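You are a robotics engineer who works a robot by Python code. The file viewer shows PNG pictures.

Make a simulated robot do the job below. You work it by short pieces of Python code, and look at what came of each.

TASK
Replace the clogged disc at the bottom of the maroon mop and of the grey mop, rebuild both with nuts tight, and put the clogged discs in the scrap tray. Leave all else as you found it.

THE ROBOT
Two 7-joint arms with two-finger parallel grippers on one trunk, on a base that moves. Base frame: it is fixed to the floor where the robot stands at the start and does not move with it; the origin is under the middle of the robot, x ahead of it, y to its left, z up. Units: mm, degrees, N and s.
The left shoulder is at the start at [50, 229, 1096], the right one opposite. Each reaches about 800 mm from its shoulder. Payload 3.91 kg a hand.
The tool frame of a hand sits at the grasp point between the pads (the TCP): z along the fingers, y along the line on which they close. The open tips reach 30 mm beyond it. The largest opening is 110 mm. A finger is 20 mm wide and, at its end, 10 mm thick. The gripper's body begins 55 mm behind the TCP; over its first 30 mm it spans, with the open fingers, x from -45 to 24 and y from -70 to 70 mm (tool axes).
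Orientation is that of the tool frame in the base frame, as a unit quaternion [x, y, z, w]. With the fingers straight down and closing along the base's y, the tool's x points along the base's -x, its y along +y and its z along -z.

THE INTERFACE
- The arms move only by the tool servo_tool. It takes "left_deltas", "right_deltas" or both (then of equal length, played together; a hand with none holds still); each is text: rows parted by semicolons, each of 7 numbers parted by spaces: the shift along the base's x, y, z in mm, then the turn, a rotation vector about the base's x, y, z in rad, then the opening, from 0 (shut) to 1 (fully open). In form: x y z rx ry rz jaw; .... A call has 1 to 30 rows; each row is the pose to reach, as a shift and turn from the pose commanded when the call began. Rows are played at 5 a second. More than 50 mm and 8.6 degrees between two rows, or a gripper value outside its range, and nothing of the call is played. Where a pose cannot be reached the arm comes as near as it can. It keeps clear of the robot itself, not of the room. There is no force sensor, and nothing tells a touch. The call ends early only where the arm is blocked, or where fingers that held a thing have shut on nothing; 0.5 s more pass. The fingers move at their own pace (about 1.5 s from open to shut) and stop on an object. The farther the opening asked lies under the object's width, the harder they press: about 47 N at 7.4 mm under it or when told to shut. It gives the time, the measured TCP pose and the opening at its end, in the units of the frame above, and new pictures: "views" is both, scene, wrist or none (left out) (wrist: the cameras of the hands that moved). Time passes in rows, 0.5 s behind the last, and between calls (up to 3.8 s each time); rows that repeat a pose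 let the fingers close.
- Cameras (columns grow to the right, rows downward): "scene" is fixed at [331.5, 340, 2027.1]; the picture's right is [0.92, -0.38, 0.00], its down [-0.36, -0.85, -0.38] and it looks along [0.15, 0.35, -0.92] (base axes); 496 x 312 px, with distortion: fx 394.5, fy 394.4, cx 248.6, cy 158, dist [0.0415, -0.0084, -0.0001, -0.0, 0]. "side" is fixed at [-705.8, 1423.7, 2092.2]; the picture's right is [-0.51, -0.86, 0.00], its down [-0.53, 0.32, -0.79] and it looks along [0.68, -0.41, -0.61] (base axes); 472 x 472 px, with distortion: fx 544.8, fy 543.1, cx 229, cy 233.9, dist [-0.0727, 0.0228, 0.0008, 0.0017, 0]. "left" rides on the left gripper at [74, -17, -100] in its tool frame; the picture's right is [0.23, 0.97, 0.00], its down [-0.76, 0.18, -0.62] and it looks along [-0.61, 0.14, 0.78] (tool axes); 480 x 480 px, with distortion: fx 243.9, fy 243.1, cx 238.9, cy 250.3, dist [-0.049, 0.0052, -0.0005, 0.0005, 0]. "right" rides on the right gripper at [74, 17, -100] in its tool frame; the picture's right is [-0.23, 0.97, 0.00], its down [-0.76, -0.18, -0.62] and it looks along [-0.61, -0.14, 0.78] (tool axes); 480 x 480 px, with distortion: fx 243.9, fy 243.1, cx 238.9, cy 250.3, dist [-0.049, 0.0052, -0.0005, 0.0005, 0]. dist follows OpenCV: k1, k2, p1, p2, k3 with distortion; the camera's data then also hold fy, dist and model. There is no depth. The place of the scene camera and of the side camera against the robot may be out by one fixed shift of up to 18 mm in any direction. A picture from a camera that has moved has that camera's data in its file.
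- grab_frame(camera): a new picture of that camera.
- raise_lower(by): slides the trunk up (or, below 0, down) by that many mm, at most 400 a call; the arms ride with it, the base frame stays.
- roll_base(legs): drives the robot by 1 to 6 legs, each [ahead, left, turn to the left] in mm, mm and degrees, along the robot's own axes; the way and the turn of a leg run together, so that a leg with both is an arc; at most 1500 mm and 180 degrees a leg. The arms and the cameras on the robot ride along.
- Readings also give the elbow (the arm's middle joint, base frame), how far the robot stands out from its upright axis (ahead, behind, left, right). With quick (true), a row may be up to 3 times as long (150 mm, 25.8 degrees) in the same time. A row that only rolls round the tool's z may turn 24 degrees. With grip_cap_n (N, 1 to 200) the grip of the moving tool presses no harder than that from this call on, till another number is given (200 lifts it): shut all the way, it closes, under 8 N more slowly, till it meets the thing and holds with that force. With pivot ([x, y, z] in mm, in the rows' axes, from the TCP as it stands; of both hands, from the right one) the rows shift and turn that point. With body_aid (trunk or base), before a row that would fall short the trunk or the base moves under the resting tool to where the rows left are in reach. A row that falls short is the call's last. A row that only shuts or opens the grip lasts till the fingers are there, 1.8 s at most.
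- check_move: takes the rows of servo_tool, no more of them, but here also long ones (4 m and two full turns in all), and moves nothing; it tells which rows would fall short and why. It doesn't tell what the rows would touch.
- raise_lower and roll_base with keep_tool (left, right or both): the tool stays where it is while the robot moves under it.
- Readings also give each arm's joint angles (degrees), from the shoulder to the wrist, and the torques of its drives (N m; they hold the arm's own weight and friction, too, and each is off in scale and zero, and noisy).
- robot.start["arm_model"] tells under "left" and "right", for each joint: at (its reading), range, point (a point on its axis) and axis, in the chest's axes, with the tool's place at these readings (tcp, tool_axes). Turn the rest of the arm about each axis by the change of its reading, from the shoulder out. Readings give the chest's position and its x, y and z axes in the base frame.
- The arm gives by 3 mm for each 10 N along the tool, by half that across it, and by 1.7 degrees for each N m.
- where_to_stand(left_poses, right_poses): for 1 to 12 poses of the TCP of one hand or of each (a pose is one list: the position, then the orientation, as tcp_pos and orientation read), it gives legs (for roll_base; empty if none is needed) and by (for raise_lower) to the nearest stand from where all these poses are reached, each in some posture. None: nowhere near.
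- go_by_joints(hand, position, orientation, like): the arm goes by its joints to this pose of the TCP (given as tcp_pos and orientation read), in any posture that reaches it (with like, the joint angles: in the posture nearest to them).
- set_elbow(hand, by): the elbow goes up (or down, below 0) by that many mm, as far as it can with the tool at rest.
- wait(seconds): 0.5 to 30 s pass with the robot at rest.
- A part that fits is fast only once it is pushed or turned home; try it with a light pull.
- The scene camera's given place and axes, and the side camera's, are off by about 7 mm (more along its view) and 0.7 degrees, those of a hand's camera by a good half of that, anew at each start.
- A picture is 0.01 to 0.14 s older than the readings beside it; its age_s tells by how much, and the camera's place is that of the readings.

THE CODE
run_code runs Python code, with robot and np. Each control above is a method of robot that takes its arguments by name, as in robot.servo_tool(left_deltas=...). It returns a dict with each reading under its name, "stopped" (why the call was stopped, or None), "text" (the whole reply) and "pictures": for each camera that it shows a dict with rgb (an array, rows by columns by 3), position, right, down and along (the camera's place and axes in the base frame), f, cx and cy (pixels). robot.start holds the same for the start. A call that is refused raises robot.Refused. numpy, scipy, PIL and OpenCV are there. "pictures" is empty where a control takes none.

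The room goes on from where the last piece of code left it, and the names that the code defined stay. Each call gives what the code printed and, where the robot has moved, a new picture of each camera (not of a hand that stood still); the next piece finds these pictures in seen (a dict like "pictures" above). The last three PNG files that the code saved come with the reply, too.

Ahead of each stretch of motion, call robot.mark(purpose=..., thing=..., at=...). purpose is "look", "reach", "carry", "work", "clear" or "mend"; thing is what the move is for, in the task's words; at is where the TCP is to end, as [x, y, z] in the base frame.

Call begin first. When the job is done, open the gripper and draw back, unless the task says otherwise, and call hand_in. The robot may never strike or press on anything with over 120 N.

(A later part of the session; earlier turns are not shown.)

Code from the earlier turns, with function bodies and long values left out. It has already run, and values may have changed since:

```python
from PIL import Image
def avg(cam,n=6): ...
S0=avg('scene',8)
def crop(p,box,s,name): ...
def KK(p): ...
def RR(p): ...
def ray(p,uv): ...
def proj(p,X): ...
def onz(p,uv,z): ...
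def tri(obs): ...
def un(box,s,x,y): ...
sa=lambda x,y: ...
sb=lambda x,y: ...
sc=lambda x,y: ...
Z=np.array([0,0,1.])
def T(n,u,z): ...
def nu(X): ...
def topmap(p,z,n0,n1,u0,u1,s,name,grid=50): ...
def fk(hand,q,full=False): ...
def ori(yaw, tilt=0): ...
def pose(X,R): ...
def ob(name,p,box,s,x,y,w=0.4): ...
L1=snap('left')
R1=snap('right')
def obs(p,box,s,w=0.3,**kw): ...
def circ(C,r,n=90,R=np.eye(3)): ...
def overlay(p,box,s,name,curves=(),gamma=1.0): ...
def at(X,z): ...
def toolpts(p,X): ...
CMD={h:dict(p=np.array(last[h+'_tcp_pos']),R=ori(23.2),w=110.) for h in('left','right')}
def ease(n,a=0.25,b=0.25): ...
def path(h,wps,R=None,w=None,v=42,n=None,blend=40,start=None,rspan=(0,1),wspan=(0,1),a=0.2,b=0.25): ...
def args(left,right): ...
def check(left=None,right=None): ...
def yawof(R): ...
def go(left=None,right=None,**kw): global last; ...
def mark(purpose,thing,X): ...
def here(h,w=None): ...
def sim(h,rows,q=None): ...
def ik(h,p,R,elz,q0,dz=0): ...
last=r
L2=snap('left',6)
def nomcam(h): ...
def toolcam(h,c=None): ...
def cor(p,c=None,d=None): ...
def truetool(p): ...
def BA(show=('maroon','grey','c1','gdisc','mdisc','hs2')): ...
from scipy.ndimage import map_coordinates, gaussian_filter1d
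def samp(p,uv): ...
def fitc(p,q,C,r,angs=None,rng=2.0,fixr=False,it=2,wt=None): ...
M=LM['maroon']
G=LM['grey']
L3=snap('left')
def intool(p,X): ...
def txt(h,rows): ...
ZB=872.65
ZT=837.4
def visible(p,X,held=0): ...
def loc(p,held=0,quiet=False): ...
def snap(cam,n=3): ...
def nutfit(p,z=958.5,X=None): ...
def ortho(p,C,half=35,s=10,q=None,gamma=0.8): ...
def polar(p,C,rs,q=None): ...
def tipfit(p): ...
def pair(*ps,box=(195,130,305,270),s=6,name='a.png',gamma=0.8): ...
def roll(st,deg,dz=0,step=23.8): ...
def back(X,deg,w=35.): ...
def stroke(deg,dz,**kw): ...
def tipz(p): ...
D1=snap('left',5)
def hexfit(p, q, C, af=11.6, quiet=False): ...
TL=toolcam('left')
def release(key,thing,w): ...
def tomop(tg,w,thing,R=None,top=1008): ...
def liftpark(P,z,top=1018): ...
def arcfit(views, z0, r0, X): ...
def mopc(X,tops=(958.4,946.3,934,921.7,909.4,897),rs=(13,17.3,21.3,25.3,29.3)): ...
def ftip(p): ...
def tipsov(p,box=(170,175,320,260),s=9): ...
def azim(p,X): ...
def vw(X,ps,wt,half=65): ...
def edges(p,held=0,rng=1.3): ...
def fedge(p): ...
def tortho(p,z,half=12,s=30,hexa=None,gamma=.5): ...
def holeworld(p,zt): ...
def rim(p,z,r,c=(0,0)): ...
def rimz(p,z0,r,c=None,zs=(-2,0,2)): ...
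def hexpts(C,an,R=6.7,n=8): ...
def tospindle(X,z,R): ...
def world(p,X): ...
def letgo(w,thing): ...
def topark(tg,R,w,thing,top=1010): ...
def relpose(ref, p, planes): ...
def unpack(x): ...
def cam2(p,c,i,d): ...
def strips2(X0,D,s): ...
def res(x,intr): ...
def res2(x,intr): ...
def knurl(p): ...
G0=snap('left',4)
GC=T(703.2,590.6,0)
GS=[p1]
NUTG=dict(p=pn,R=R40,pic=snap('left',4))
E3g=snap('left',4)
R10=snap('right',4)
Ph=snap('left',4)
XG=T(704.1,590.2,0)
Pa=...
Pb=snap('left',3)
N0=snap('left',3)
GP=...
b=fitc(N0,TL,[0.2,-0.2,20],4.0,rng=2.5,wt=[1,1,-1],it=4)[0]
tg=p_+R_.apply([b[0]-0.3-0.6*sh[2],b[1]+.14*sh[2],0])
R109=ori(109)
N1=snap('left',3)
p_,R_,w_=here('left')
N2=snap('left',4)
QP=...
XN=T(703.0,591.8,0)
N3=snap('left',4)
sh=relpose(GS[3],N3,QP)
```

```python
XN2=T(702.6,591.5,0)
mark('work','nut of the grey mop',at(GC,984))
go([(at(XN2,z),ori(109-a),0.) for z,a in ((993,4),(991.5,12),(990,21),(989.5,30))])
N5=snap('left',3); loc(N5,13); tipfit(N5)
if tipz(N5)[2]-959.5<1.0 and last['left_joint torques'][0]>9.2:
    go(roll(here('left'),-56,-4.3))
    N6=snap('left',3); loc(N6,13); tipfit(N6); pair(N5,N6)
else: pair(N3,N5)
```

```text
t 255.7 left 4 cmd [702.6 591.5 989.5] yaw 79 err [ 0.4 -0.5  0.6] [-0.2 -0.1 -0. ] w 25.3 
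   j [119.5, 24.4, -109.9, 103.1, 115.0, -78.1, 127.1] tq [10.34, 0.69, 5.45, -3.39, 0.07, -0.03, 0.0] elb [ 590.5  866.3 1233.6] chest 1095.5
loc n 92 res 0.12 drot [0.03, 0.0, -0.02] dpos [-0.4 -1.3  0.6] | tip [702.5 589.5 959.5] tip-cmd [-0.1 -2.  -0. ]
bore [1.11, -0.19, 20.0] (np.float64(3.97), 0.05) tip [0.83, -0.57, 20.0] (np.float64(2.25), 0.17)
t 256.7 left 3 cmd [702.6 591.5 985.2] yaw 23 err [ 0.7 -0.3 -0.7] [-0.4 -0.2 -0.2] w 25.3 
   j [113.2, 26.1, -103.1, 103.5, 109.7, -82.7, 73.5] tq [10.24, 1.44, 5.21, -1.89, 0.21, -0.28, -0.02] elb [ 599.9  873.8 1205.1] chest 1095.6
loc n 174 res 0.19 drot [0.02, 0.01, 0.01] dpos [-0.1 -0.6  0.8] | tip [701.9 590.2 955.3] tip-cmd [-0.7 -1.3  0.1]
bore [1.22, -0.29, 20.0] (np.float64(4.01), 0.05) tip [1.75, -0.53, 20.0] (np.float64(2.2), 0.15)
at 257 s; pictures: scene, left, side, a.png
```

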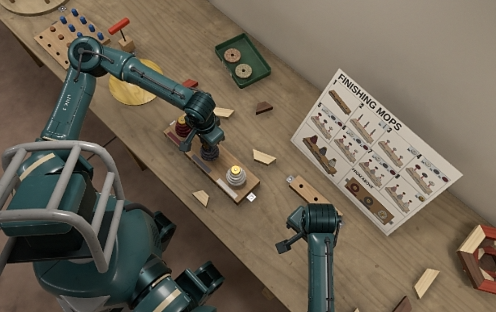

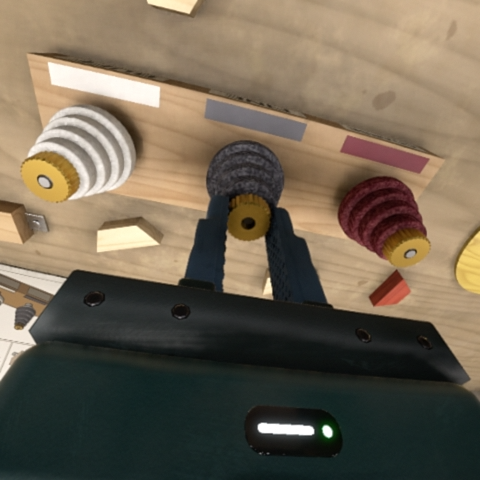

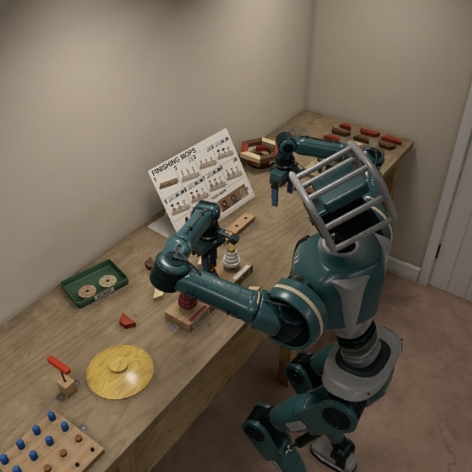

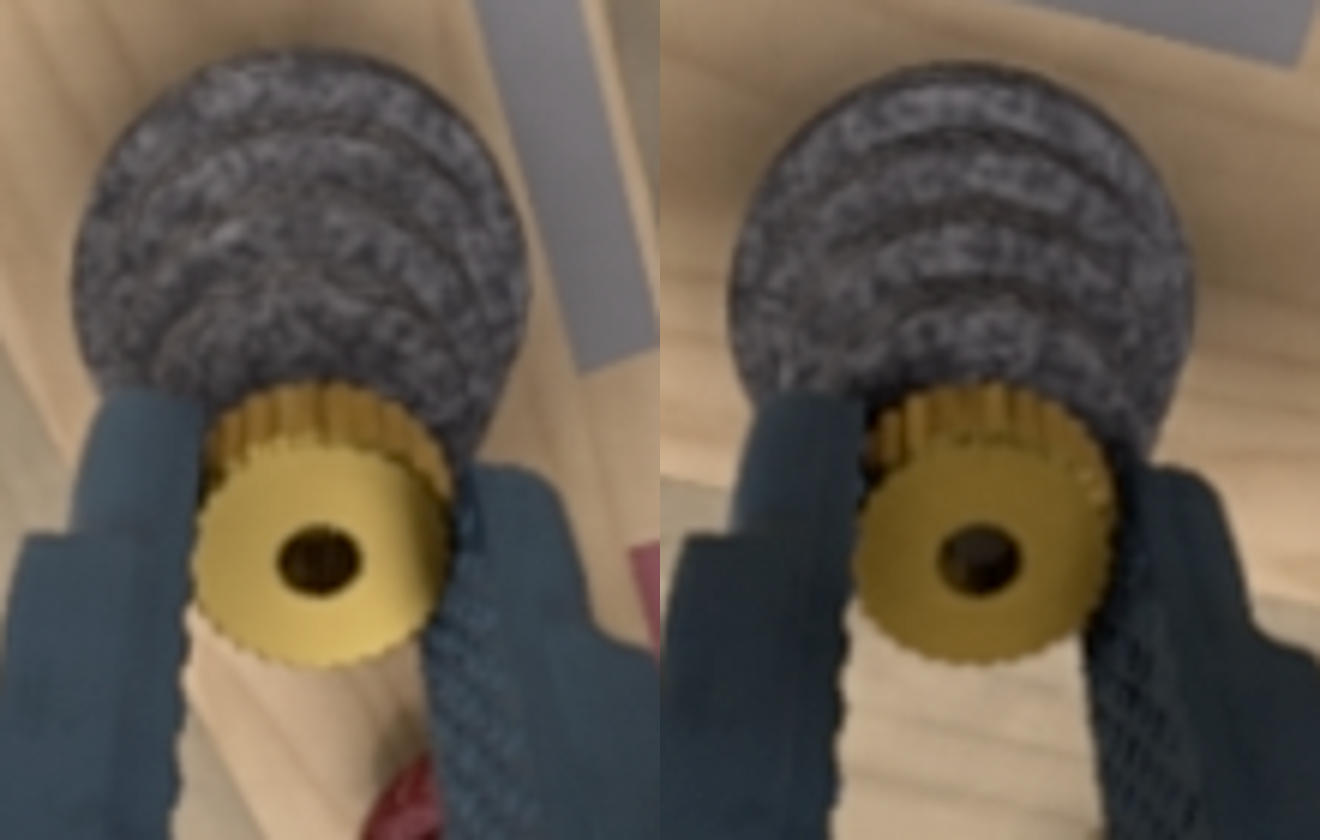

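```python
st=(at(GC,984.8),CMD['left']['R'],0.)
go(roll(st,-234,-1.3))
p1=snap('left',3); loc(p1,13); tipfit(p1); PS=[]
for zc in (983.1,982.4,981.7):
    mark('work','nut of the grey mop',at(GC,zc-1))
    back(at(GC,zc),320)
    p0=snap('left',2); tipfit(p0); PS.append(p0)
    stroke(-320,-1.0)
    p1=snap('left',2); tipfit(p1)
back(at(GC,981.1),320)
p0=snap('left',3); tipfit(p0); PS.append(p0)
pair(*PS,box=(220,190,278,250),s=6)
```

```text
t 259.3 left 11 cmd [703.2 590.6 983.5] yaw 149 err [0.  0.4 1. ] [-0.1  0.2  0. ] w 25.4 
   j [99.0, 27.0, -86.5, 103.1, 99.8, -95.4, -157.3] tq [10.65, 1.71, 5.61, -2.14, -0.23, -0.09, -0.05] elb [ 616.7  878.5 1141. ] chest 1097.1
loc n 44 res 0.12 drot [0.02, -0.02, 0.1] dpos [-0.  -0.9 -2.3] | tip [702.6 589.4 951.8] tip-cmd [-0.6 -1.2 -1.7]
bore [1.26, -0.21, 20.0] (np.float64(4.1), 0.08) tip [1.89, -0.23, 20.0] (np.float64(2.56), 0.19)
t 263.3 left 17 cmd [703.2 590.6 983.1] yaw 109 err [ 0.4 -0.6  0.6] [-0.   0.3  0.4] w 35.5 
   j [120.6, 23.5, -112.7, 103.1, 116.1, -75.7, 156.8] tq [10.28, 0.87, 5.02, -3.2, 0.08, 0.16, -0.06] elb [ 590.4  860.1 1239. ] chest 1097.3
bore [0.42, 0.4, 20.0] (np.float64(4.11), 0.06) tip [1.65, 0.08, 20.0] (np.float64(2.89), 0.07)
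t 267.1 left 16 cmd [703.2 590.6 982.1] yaw 149 err [-0.5  1.2 -0.8] [-0.1  0.1 -0.1] w 24.7 
   j [98.6, 26.9, -86.5, 103.2, 99.4, -95.3, -157.3] tq [11.09, 0.91, 5.71, -1.55, -0.3, -0.26, -0.07] elb [ 614.9  876.2 1140.6] chest 1097.3
bore [0.78, -0.32, 20.0] (np.float64(4.45), 0.2) tip [1.37, -0.43, 20.0] (np.float64(3.02), 0.04)
t 271.0 left 17 cmd [703.2 590.6 982.4] yaw 109 err [0.2 1.2 0.2] [-0.  -0.2  0.2] w 34.8 
   j [120.5, 23.6, -112.6, 103.5, 115.4, -75.7, 157.0] tq [10.43, 1.81, 5.28, -2.92, 0.01, 0.09, -0.1] elb [ 589.   862.7 1240.4] chest 1097.5
bore [1.32, 0.11, 20.0] (np.float64(4.19), 0.06) tip [1.91, -0.06, 20.0] (np.float64(2.96), 0.07)
t 275.2 left 16 cmd [703.2 590.6 981.4] yaw 149 err [-1.   0.3  0.5] [-0.1 -0.1 -0.2] w 24.7 
   j [98.9, 27.0, -87.0, 103.5, 99.4, -94.9, -157.3] tq [11.2, 1.01, 5.15, -1.95, -0.12, -0.04, -0.03] elb [ 617.3  877.1 1140.7] chest 1098.7
bore [1.46, -0.23, 20.0] (np.float64(4.32), 0.06) tip [1.72, -0.3, 20.0] (np.float64(3.09), 0.01)
t 279.3 left 17 cmd [703.2 590.6 981.7] yaw 109 err [-0.1  1.7 -0.4] [-0.1  0.2  0.1] w 34.9 
   j [120.1, 23.7, -112.2, 103.2, 115.5, -76.0, 156.7] tq [9.7, 0.77, 5.17, -3.58, 0.0, -0.01, -0.09] elb [ 589.4  861.4 1235. ] chest 1098.3
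bore [1.47, 0.13, 20.0] (np.float64(4.19), 0.05) tip [1.74, 0.03, 20.0] (np.float64(2.99), 0.03)
t 283.2 left 16 cmd [703.2 590.6 980.7] yaw 149 err [-1.5 -0.7  0.9] [-0.3  0.1 -0.2] w 24.8 
   j [98.8, 27.1, -86.8, 103.4, 99.5, -94.9, -157.4] tq [10.35, 1.39, 5.77, -1.85, -0.03, 0.06, -0.1] elb [ 615.7  880.5 1141.2] chest 1095.9
bore [1.04, -0.26, 20.0] (np.float64(4.24), 0.05) tip [1.06, -0.26, 20.0] (np.float64(3.04), 0.0)
t 287.1 left 17 cmd [703.2 590.6 981.1] yaw 109 err [-1.2 -1.   0. ] [0.1 0.1 0.2] w 35.1 
   j [119.8, 23.6, -112.0, 103.2, 115.2, -76.2, 157.2] tq [10.66, 0.93, 4.9, -3.53, 0.09, 0.14, -0.06] elb [ 591.1  863.2 1235.2] chest 1096.2
bore [0.43, -0.02, 20.0] (np.float64(4.19), 0.0) tip [0.48, -0.02, 20.0] (np.float64(3.04), 0.01)
at 287 s; pictures: scene, left, side, a.png
```

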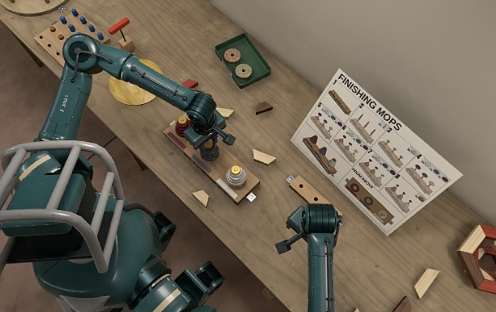

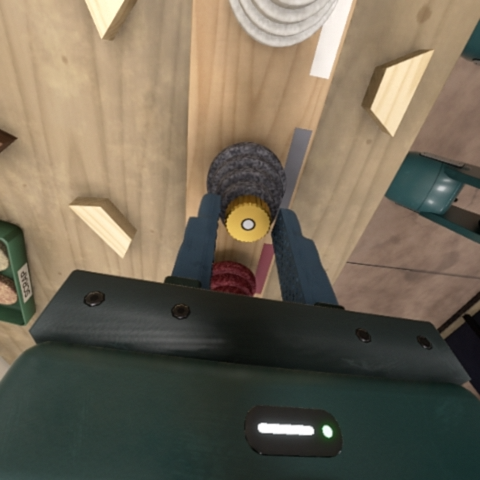

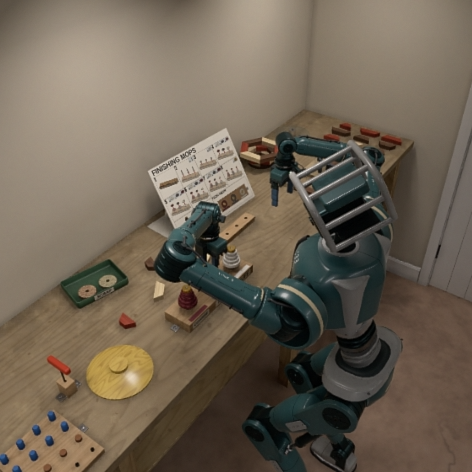

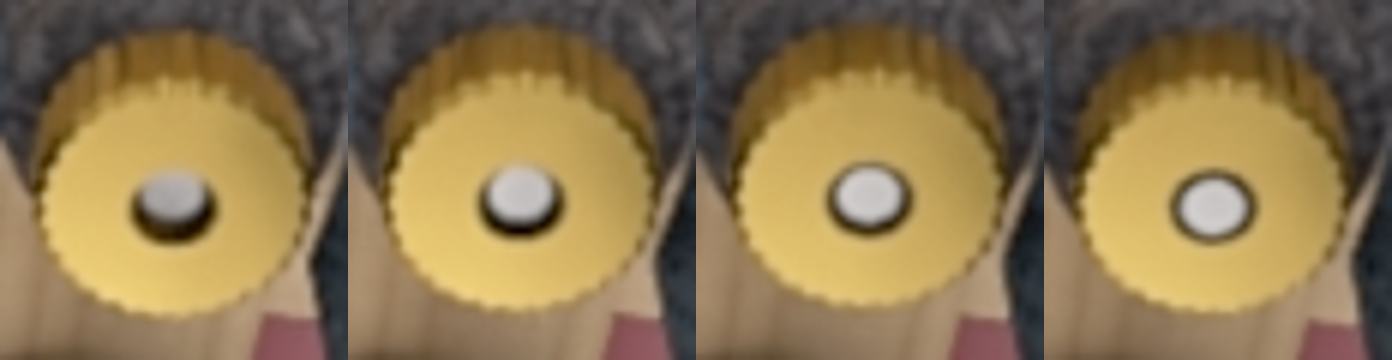

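```python
mark('work','nut of the grey mop',at(GC,980.8))
st=here('left',0.); a=roll(st,-200,-0.3); go([st]+a[:-1]+[(a[-1][0],ori(109-d),0.) for d in (203,222,240,257,273,288,300,308)])
pT=snap('left',4); tipfit(pT); knurl(pT)
go(roll(here('left'),-7,0))
pU=snap('left',4); tipfit(pU); knurl(pU)
pair(G0,pT,pU,box=(220,190,278,250),s=9)
```

```text
t 291.4 left 18 cmd [703.2 590.6 980.8] yaw 161 err [-0.3 -1.1 -0. ] [-0.3  0.2  0.5] w 24.9 
   j [98.3, 27.0, -86.4, 103.5, 99.1, -95.2, -144.7] tq [11.44, 2.15, 6.56, -2.53, -0.35, -0.29, -0.32] elb [ 615.   879.1 1136.6] chest 1097.1
bore [0.52, -0.09, 20.0] (np.float64(4.17), 0.1) tip [0.28, -0.08, 20.0] (np.float64(2.93), 0.07)
yaw 161 [ 0.3 -0.1 20. ] 2.97 ['far k26 tool 180 world 8', 'near k28 tool 227 world 55']
t 291.9 left 1 cmd [703.2 590.6 980.8] yaw 154 err [-0.  -1.2  0.1] [-0.3  0.1  0.7] w 25.2 
   j [98.6, 27.0, -86.7, 103.3, 99.3, -95.0, -151.4] tq [11.25, 1.55, 5.9, -2.16, -0.45, -0.44, -0.47] elb [ 612.   875.9 1138.6] chest 1097.1
bore [0.2, -0.09, 20.0] (np.float64(4.06), 0.13) tip [0.1, -0.05, 20.0] (np.float64(2.89), 0.1)
yaw 154 [ 0.1 -0.  20. ] 2.93 ['far k26 tool 272 world 264', 'near k28 tool 312 world 304']
at 292 s; pictures: scene, left, side, a.png
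```

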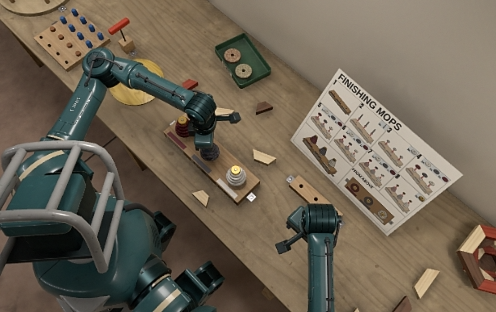

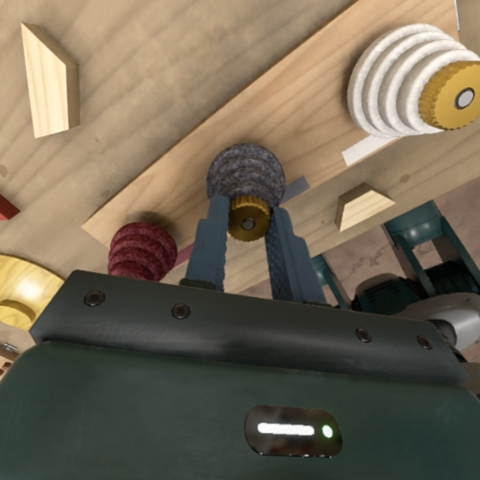

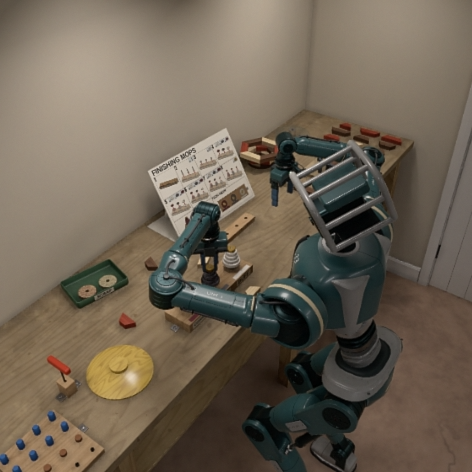

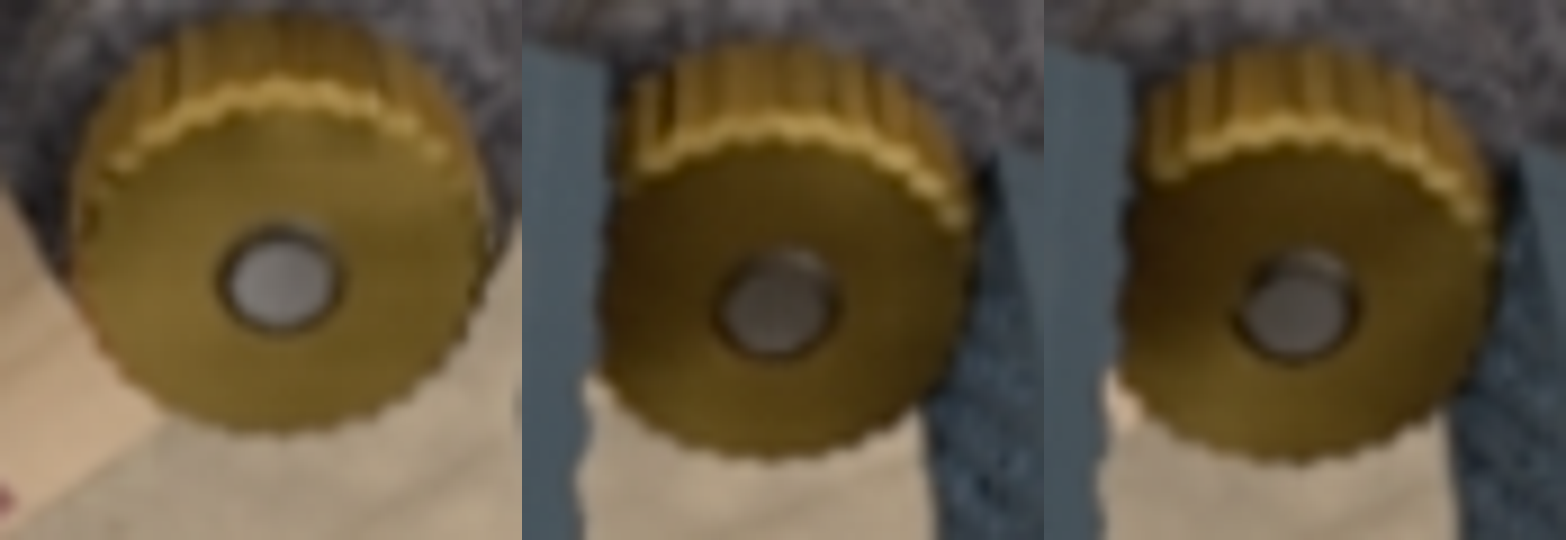

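```python
for k in range(3):
    go(roll(here('left'),-5.5,0))
    pU=snap('left',3); knurl(pU)
```

```text
t 292.4 left 1 cmd [703.2 590.6 980.8] yaw 148 err [ 0.  -1.3  0.1] [-0.1  0.1  0.8] w 25.3 
   j [98.3, 26.8, -86.3, 103.3, 99.0, -95.5, -156.9] tq [11.68, 1.31, 5.52, -2.01, -0.34, -0.54, -0.44] elb [ 617.6  880.4 1140.6] chest 1097.0
yaw 148 [-0.  -0.1 20. ] 2.93 ['far k26 tool 10 world 208', 'near k28 tool 56 world 254']
t 292.9 left 1 cmd [703.2 590.6 980.8] yaw 143 err [ 0.  -1.3  0.1] [-0.   0.2  0.6] w 25.7 
   j [97.9, 26.8, -85.9, 103.3, 98.8, -95.8, -162.4] tq [11.18, 1.69, 5.91, -1.87, -0.5, -0.27, -0.43] elb [ 620.2  875.7 1134.9] chest 1097.0
yaw 143 [-0.1 -0.1 20. ] 2.98 ['far k26 tool 132 world 176', 'near k28 tool 180 world 224']
t 293.4 left 1 cmd [703.2 590.6 980.8] yaw 138 err [ 0.  -1.3  0.1] [-0.   0.2  0.3] w 25.7 
   j [97.5, 26.8, -85.5, 103.2, 98.6, -96.1, -168.2] tq [11.57, 1.36, 5.88, -2.15, -0.3, -0.54, -0.28] elb [ 618.   873.6 1135. ] chest 1097.0
yaw 138 [-0.  -0.1 20. ] 3.0 ['far k26 tool 313 world 203', 'near k28 tool 351 world 241']
at 293 s; pictures: scene, left, side
```

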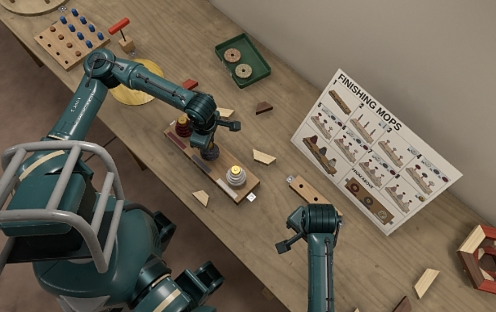

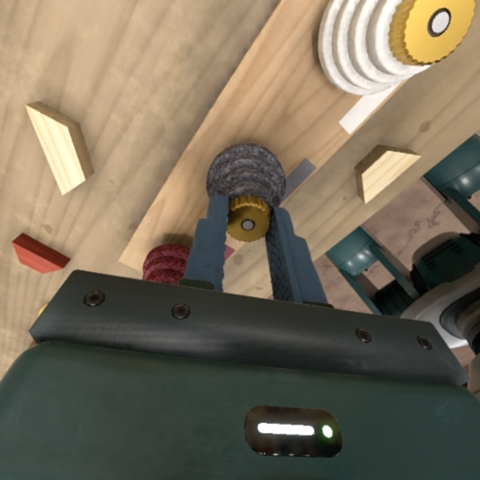

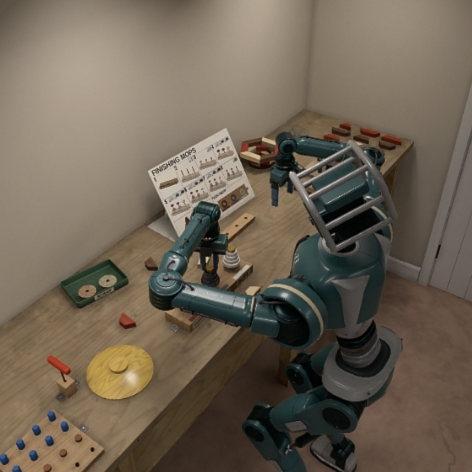

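```python
letgo(36.,'nut of the grey mop')
pV=snap('left',6); knurl(pV); tipfit(pV)
print('start of last stroke'); knurl(p0)
def knurl2(p,c):
    C,r_,e=fitc(p,TL,[c[0],c[1],20],3.0,rng=1.0,wt=[0,0,-1],it=3); out=[]
    for nm,a0,a1,rs,W,dx in (('far',115,225,np.arange(11.6,13.3,.1),[0,0,1],.25),('near',-65,40,np.arange(11.2,12.4,.1),[1,1,0],.25)):
        a=np.radians(np.arange(a0,a1,0.25)); X=C+[dx,0,0]+np.stack([np.cos(a),np.sin(a),0*a],1)[None]*rs[:,None,None]
        v=(samp(p,proj(TL,X.reshape(-1,3)).reshape(len(rs),len(a),2))@np.array(W,float)).mean(0); v=(v-gaussian_filter1d(v,30))*np.hanning(len(v))
        ph=np.degrees(np.angle((v*np.exp(-28j*a)).sum())); y=yawof(p['cmd']['R']); out.append('%s tool %.0f world %.0f'%(nm,ph%360,(ph+28*y)%360))
    print('yaw %.0f'%y,C,r_,out)
print('original'); knurl2(G0,(2.6,1.3)); knurl2(GS[0],(1.2,-.4))
loc(pV); loc(p0); loc(pT,13)
ims=[]
for z,r0,r1 in ((907.5,24,31),(920,19,26),(933,15,22),(945.5,12,19)):
    for p in (p0,pT,pV): ims.append(polar(p,at(G,z),np.arange(r0,r1,0.1)))
    ims.append(np.zeros((8,1440,3)))
Image.fromarray(np.roll(np.clip(np.vstack(ims)*1.8,0,255).astype(np.uint8),720,1)).save('a.png')
```

```text
t 294.0 left 1 cmd [703.2 590.6 980.8] yaw 138 err [ 0.4 -0.1  1. ] [0.2 0.  0. ] w 35.7 
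   j [97.6, 26.8, -85.5, 103.1, 98.5, -96.3, -168.5] tq [10.89, 0.3, 5.59, -1.08, 0.0, 0.11, -0.07] elb [ 618.   873.6 1135. ] chest 1097.0
yaw 138 [ 0.4  0.8 20. ] 2.96 ['far k26 tool 232 world 122', 'near k27 tool 297 world 187']
bore [0.63, 0.73, 20.0] (np.float64(4.13), 0.04) tip [0.43, 0.79, 20.0] (np.float64(2.94), 0.06)
start of last stroke
yaw 109 [ 0.5 -0.  20. ] 3.07 ['far k29 tool 255 world 67', 'near k29 tool 267 world 79']
original
yaw 149 [ 2.8  1.2 20. ] 3.0 ['far tool 250 world 102', 'near tool 262 world 114']
yaw 109 [ 1.2 -0.4 20. ] 3.01 ['far tool 74 world 246', 'near tool 84 world 256']
loc n 69 res 0.17 drot [0.07, -0.02, 0.05] dpos [ 0.7 -1.1 -0.1] | tip [703.9 589.2 950.1] tip-cmd [ 0.7 -1.4 -0.7]
loc n 80 res 0.14 drot [-0.02, -0.02, -0.18] dpos [ 0.3 -1.2 -2.7] | tip [702.9 589.1 949.1] tip-cmd [-0.3 -1.5 -2. ]
loc n 41 res 0.13 drot [0.05, -0.04, 0.09] dpos [ 0.9  0.1 -2.1] | tip [702.5 588.7 948.2] tip-cmd [-0.7 -1.9 -2.6]
at 294 s; pictures: scene, left, side, a.png
```

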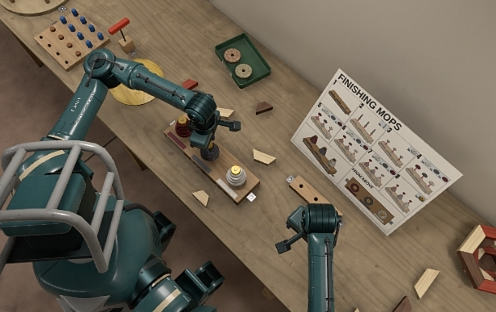

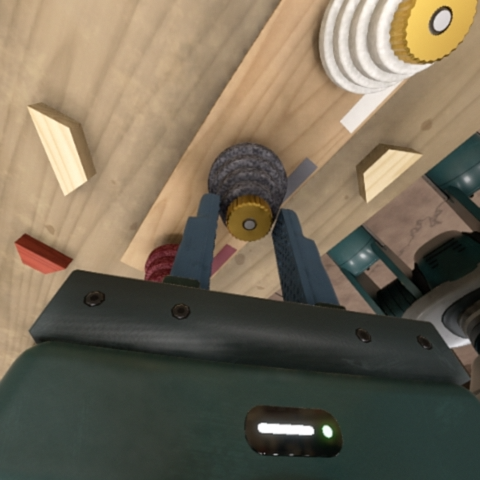

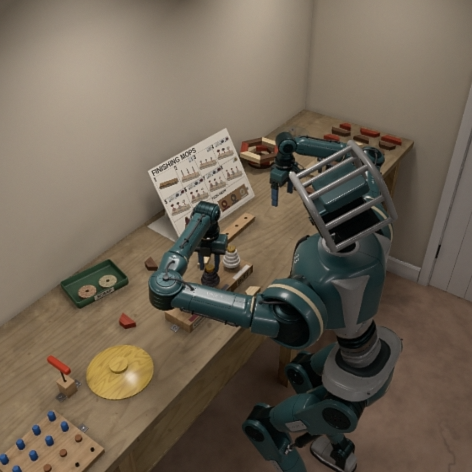

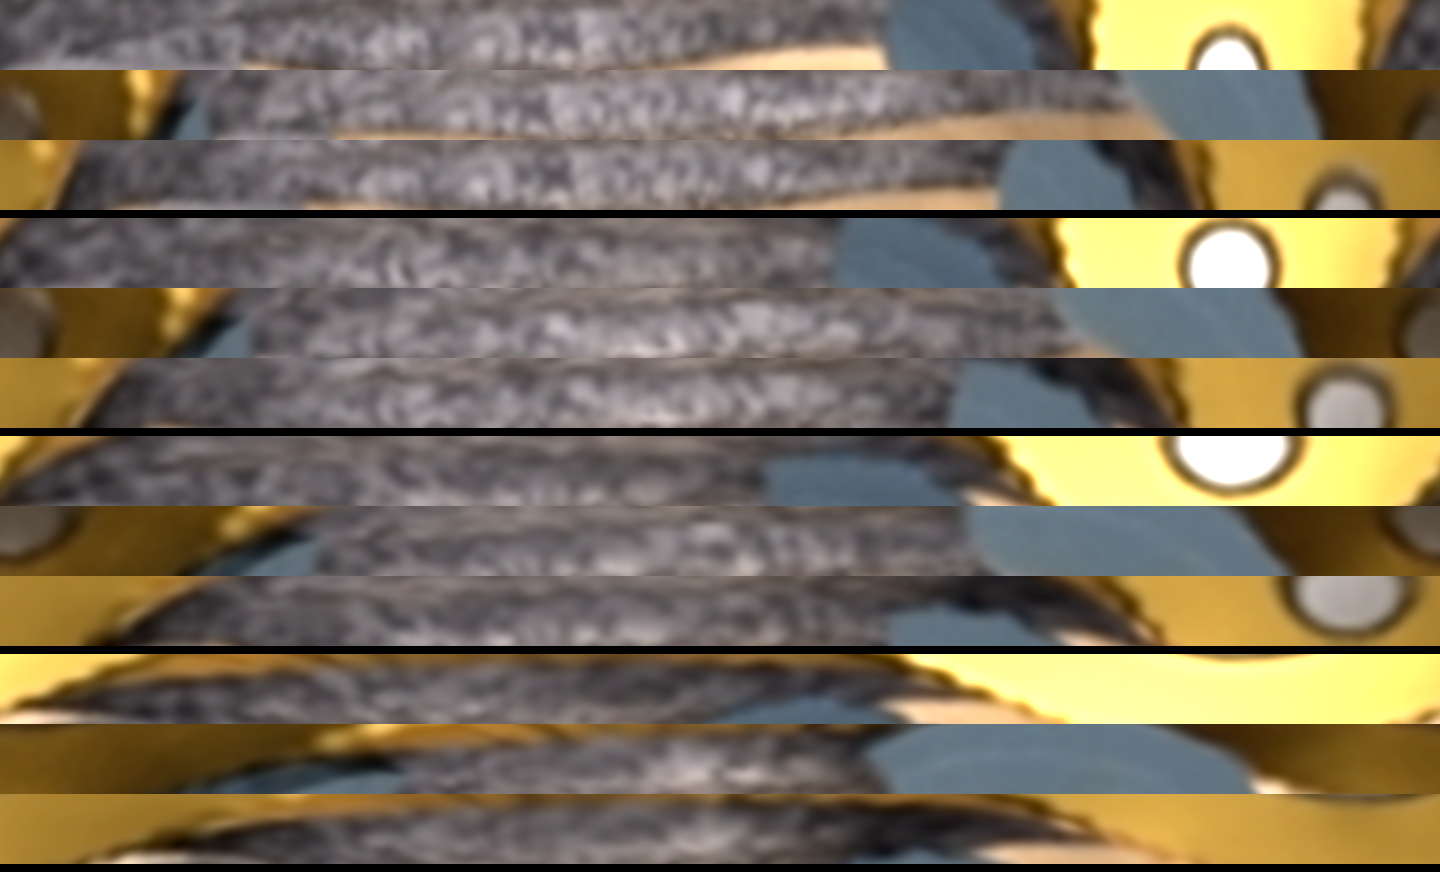

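```python
p_,R_,w_=here('left'); END=T(650,830,1090)
rows=path('left',[p_+Z*75,END],R=70,w=90,blend=40,v=40,rspan=(.1,1),wspan=(.2,.9),a=.3,b=.3)
mark('clear','nut of the grey mop',END)
go(rows)
S1=snap('scene',8); D1_=snap('side',8); Lf=snap('left',5)
Image.fromarray(np.vstack([overlay(p,(0,0,496,312),2,None) for p in (S0,S1)])).save('a.png')
Image.fromarray(np.hstack([overlay(p,(160,25,285,210),6,None) for p in (S0,S1)])).save('b.png')
overlay(Lf,(0,60,480,330),3,'c.png',[],0.8);
```

```text
t 297.3 left 14 cmd [ 650.  830. 1090.] yaw -153 err [-0.7 -1.3  0.5] [-0.2 -0.1 -0.1] w 89.1 
   j [114.2, 66.6, -82.8, 112.4, 111.6, -112.6, -124.9] tq [6.8, -2.58, 4.89, -2.52, 0.04, -0.01, -0.07] elb [ 459.5 1028.1 1158.5] chest 1097.2
at 297 s; pictures: scene, left, side, a.png, b.png, c.png
```

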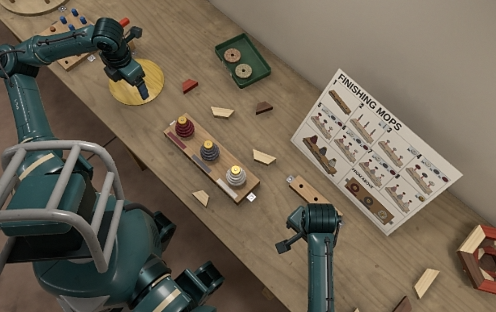

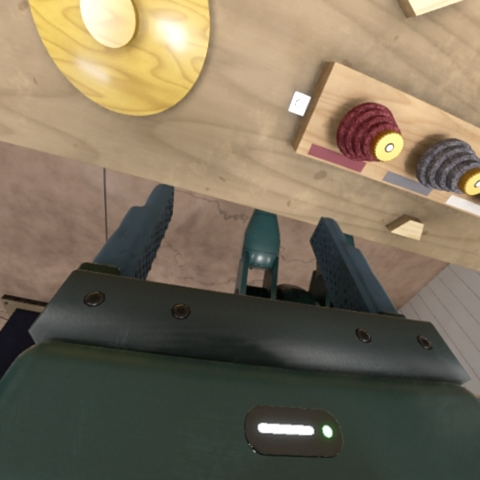

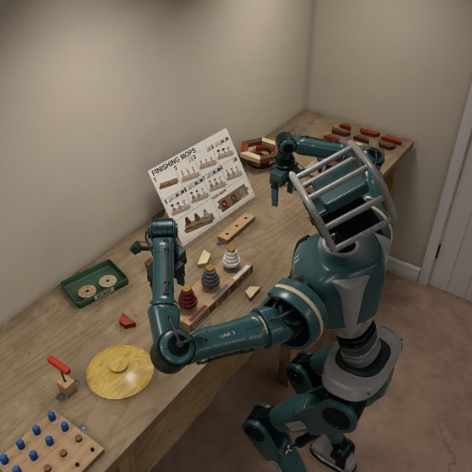

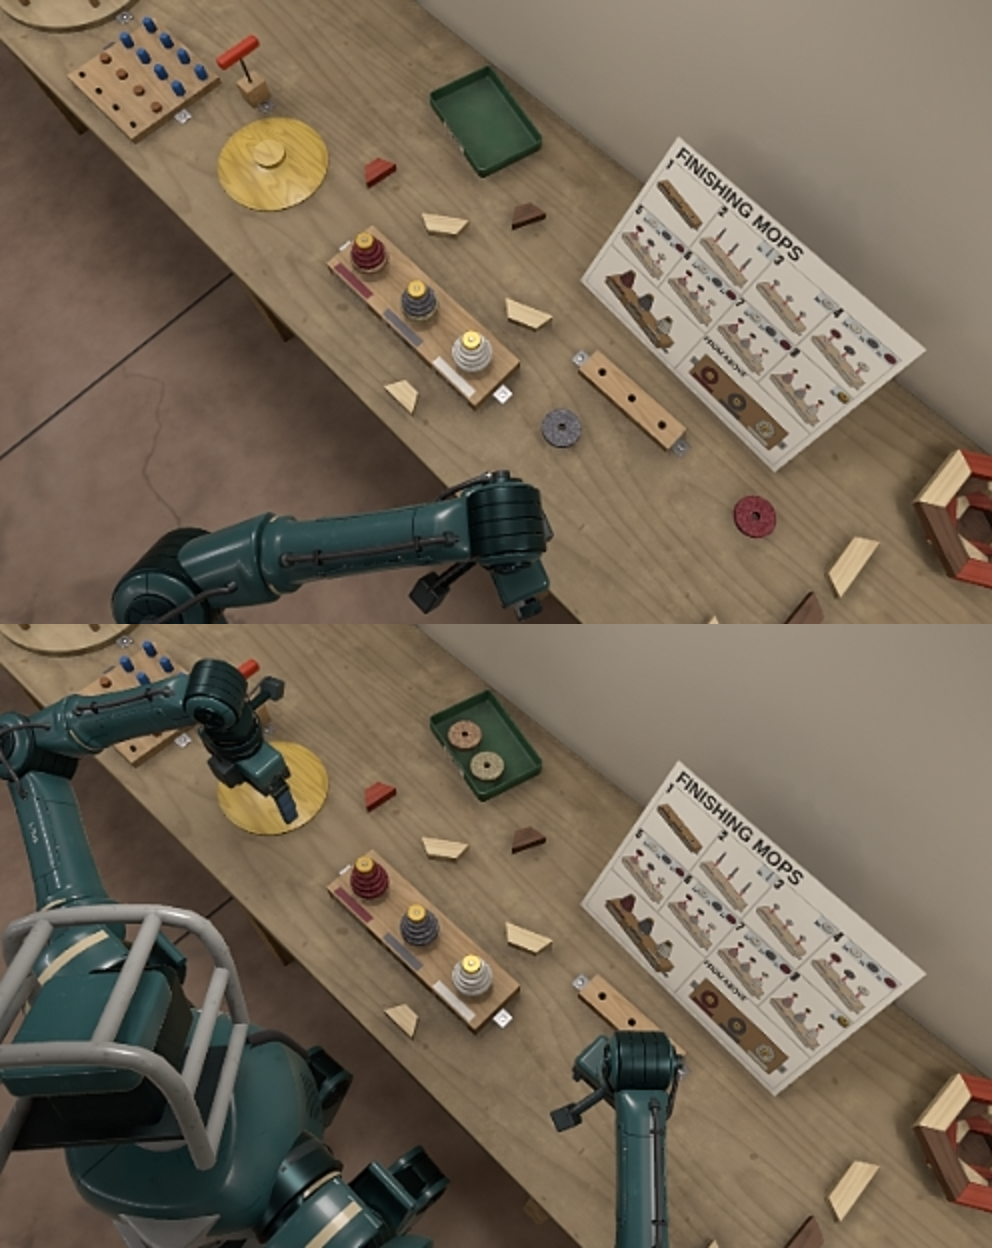

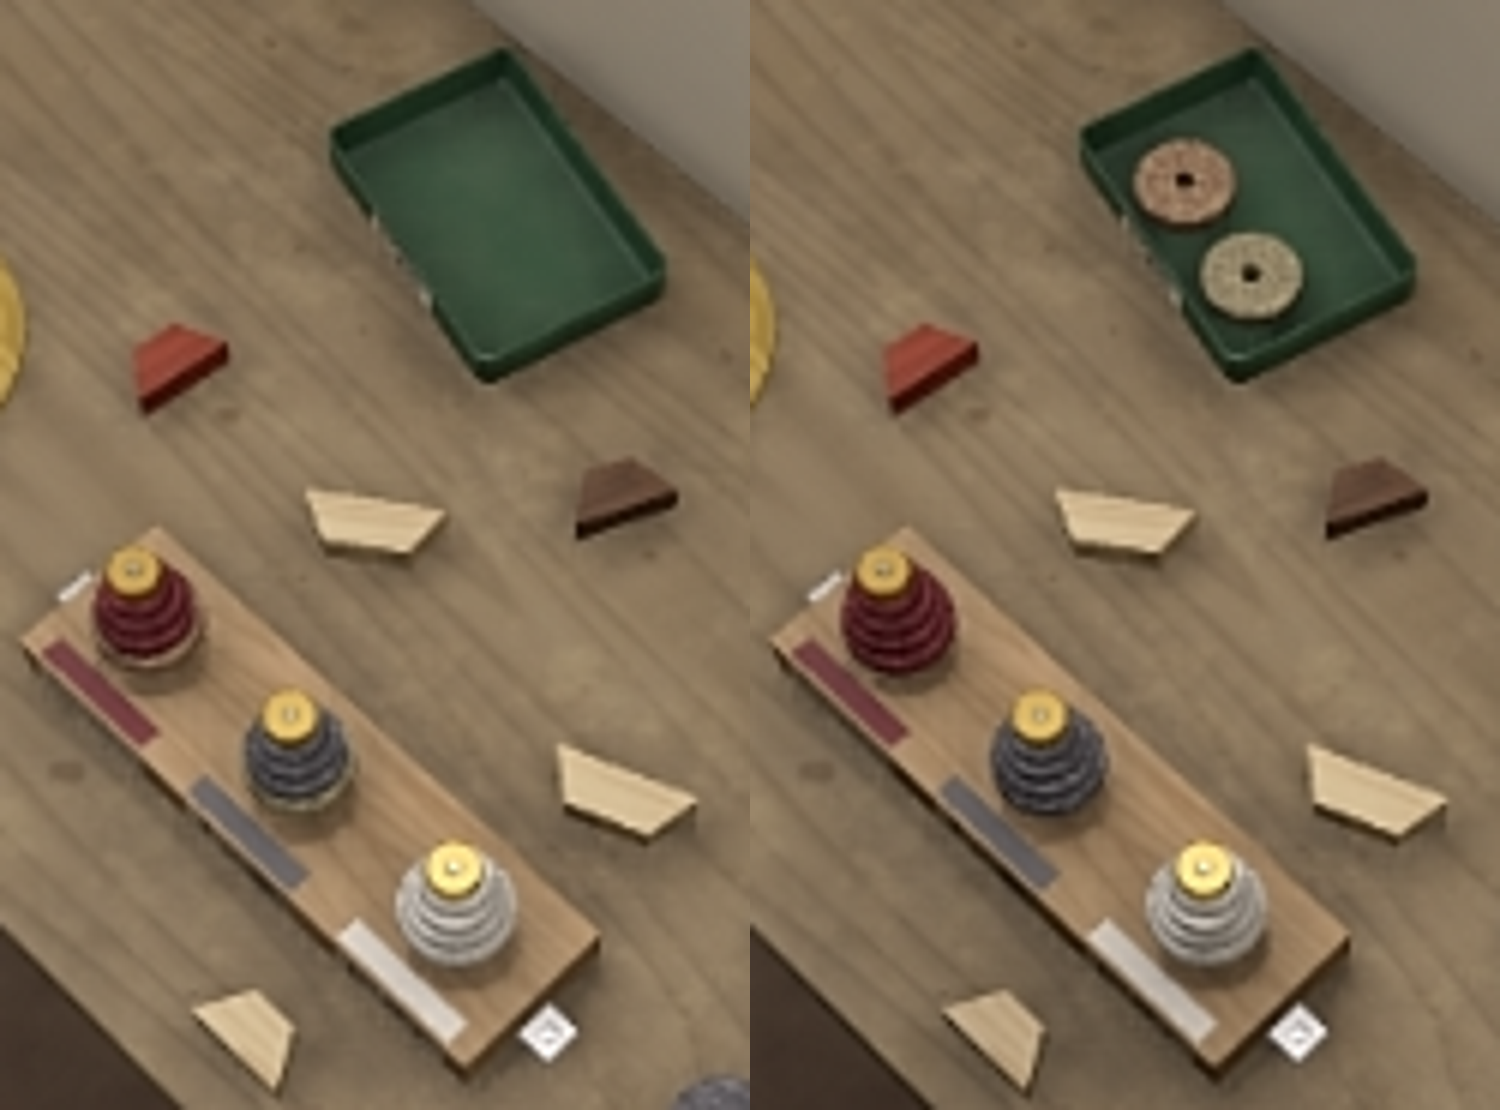

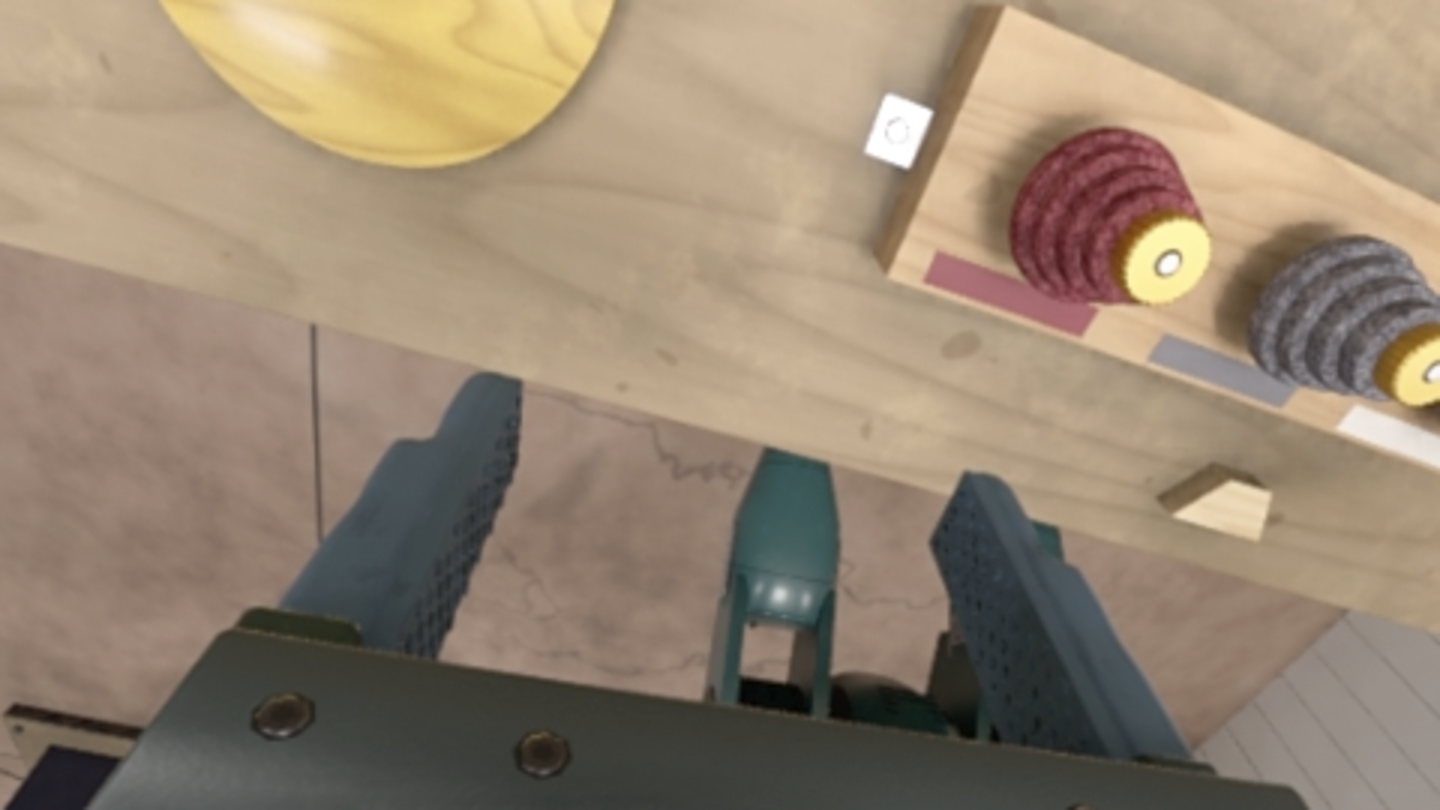

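```python
def kw(p,X):
    q=cor(p); C,r_,e=fitc(p,q,at(X,958.4),12.6,rng=1.5,wt=[-1,-1,0],it=3); C2,_,_=fitc(p,q,at(X,958.9),3.0,rng=1.0,wt=[0,0,-1],it=3); C=at(C2,958.4)
    az=azim(p,X); a=np.radians(np.arange(az-60,az+60,.25)); rs=np.arange(12,13.4,.1)
    Xs=C+np.stack([np.cos(a),np.sin(a),0*a],1)[None]*rs[:,None,None]
    v=samp(p,proj(q,Xs.reshape(-1,3)).reshape(len(rs),len(a),2)).sum(2).mean(0); v=(v-gaussian_filter1d(v,30))*np.hanning(len(v)); s=(v*np.exp(-28j*a)).sum()
    return round(float(-np.degrees(np.angle(s))/28%12.857),1),round(float(abs(s)/len(v)),1)
loc(Lf)
print('maroon before',[kw(p,M) for p in (R1,L1,L2,L3)]); print('maroon after',[kw(p,M) for p in (R10,Ph,Pa,Lf)])
print('grey before',[kw(p,G) for p in (R1,L2,D1,G0)]); print('grey after',[kw(p,G) for p in (pV,)])
```

```text
loc n 131 res 0.13 drot [0.01, -0.03, -0.07] dpos [1.4 0.2 0.2] | tip [ 650.8  829.  1061.1] tip-cmd [ 0.8 -1.   1.1]
maroon before [(10.4, 7.0), (9.9, 2.4), (10.2, 4.5), (4.7, 2.2)]
maroon after [(11.4, 8.2), (12.0, 5.2), (12.4, 3.1), (11.7, 4.7)]
grey before [(9.5, 5.9), (10.8, 10.7), (9.7, 4.9), (3.9, 3.6)]
grey after [(7.2, 2.5)]
at 297 s; pictures: none, as the robot has not moved
```

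Request:
hand_in()

```text
Handed in.
```

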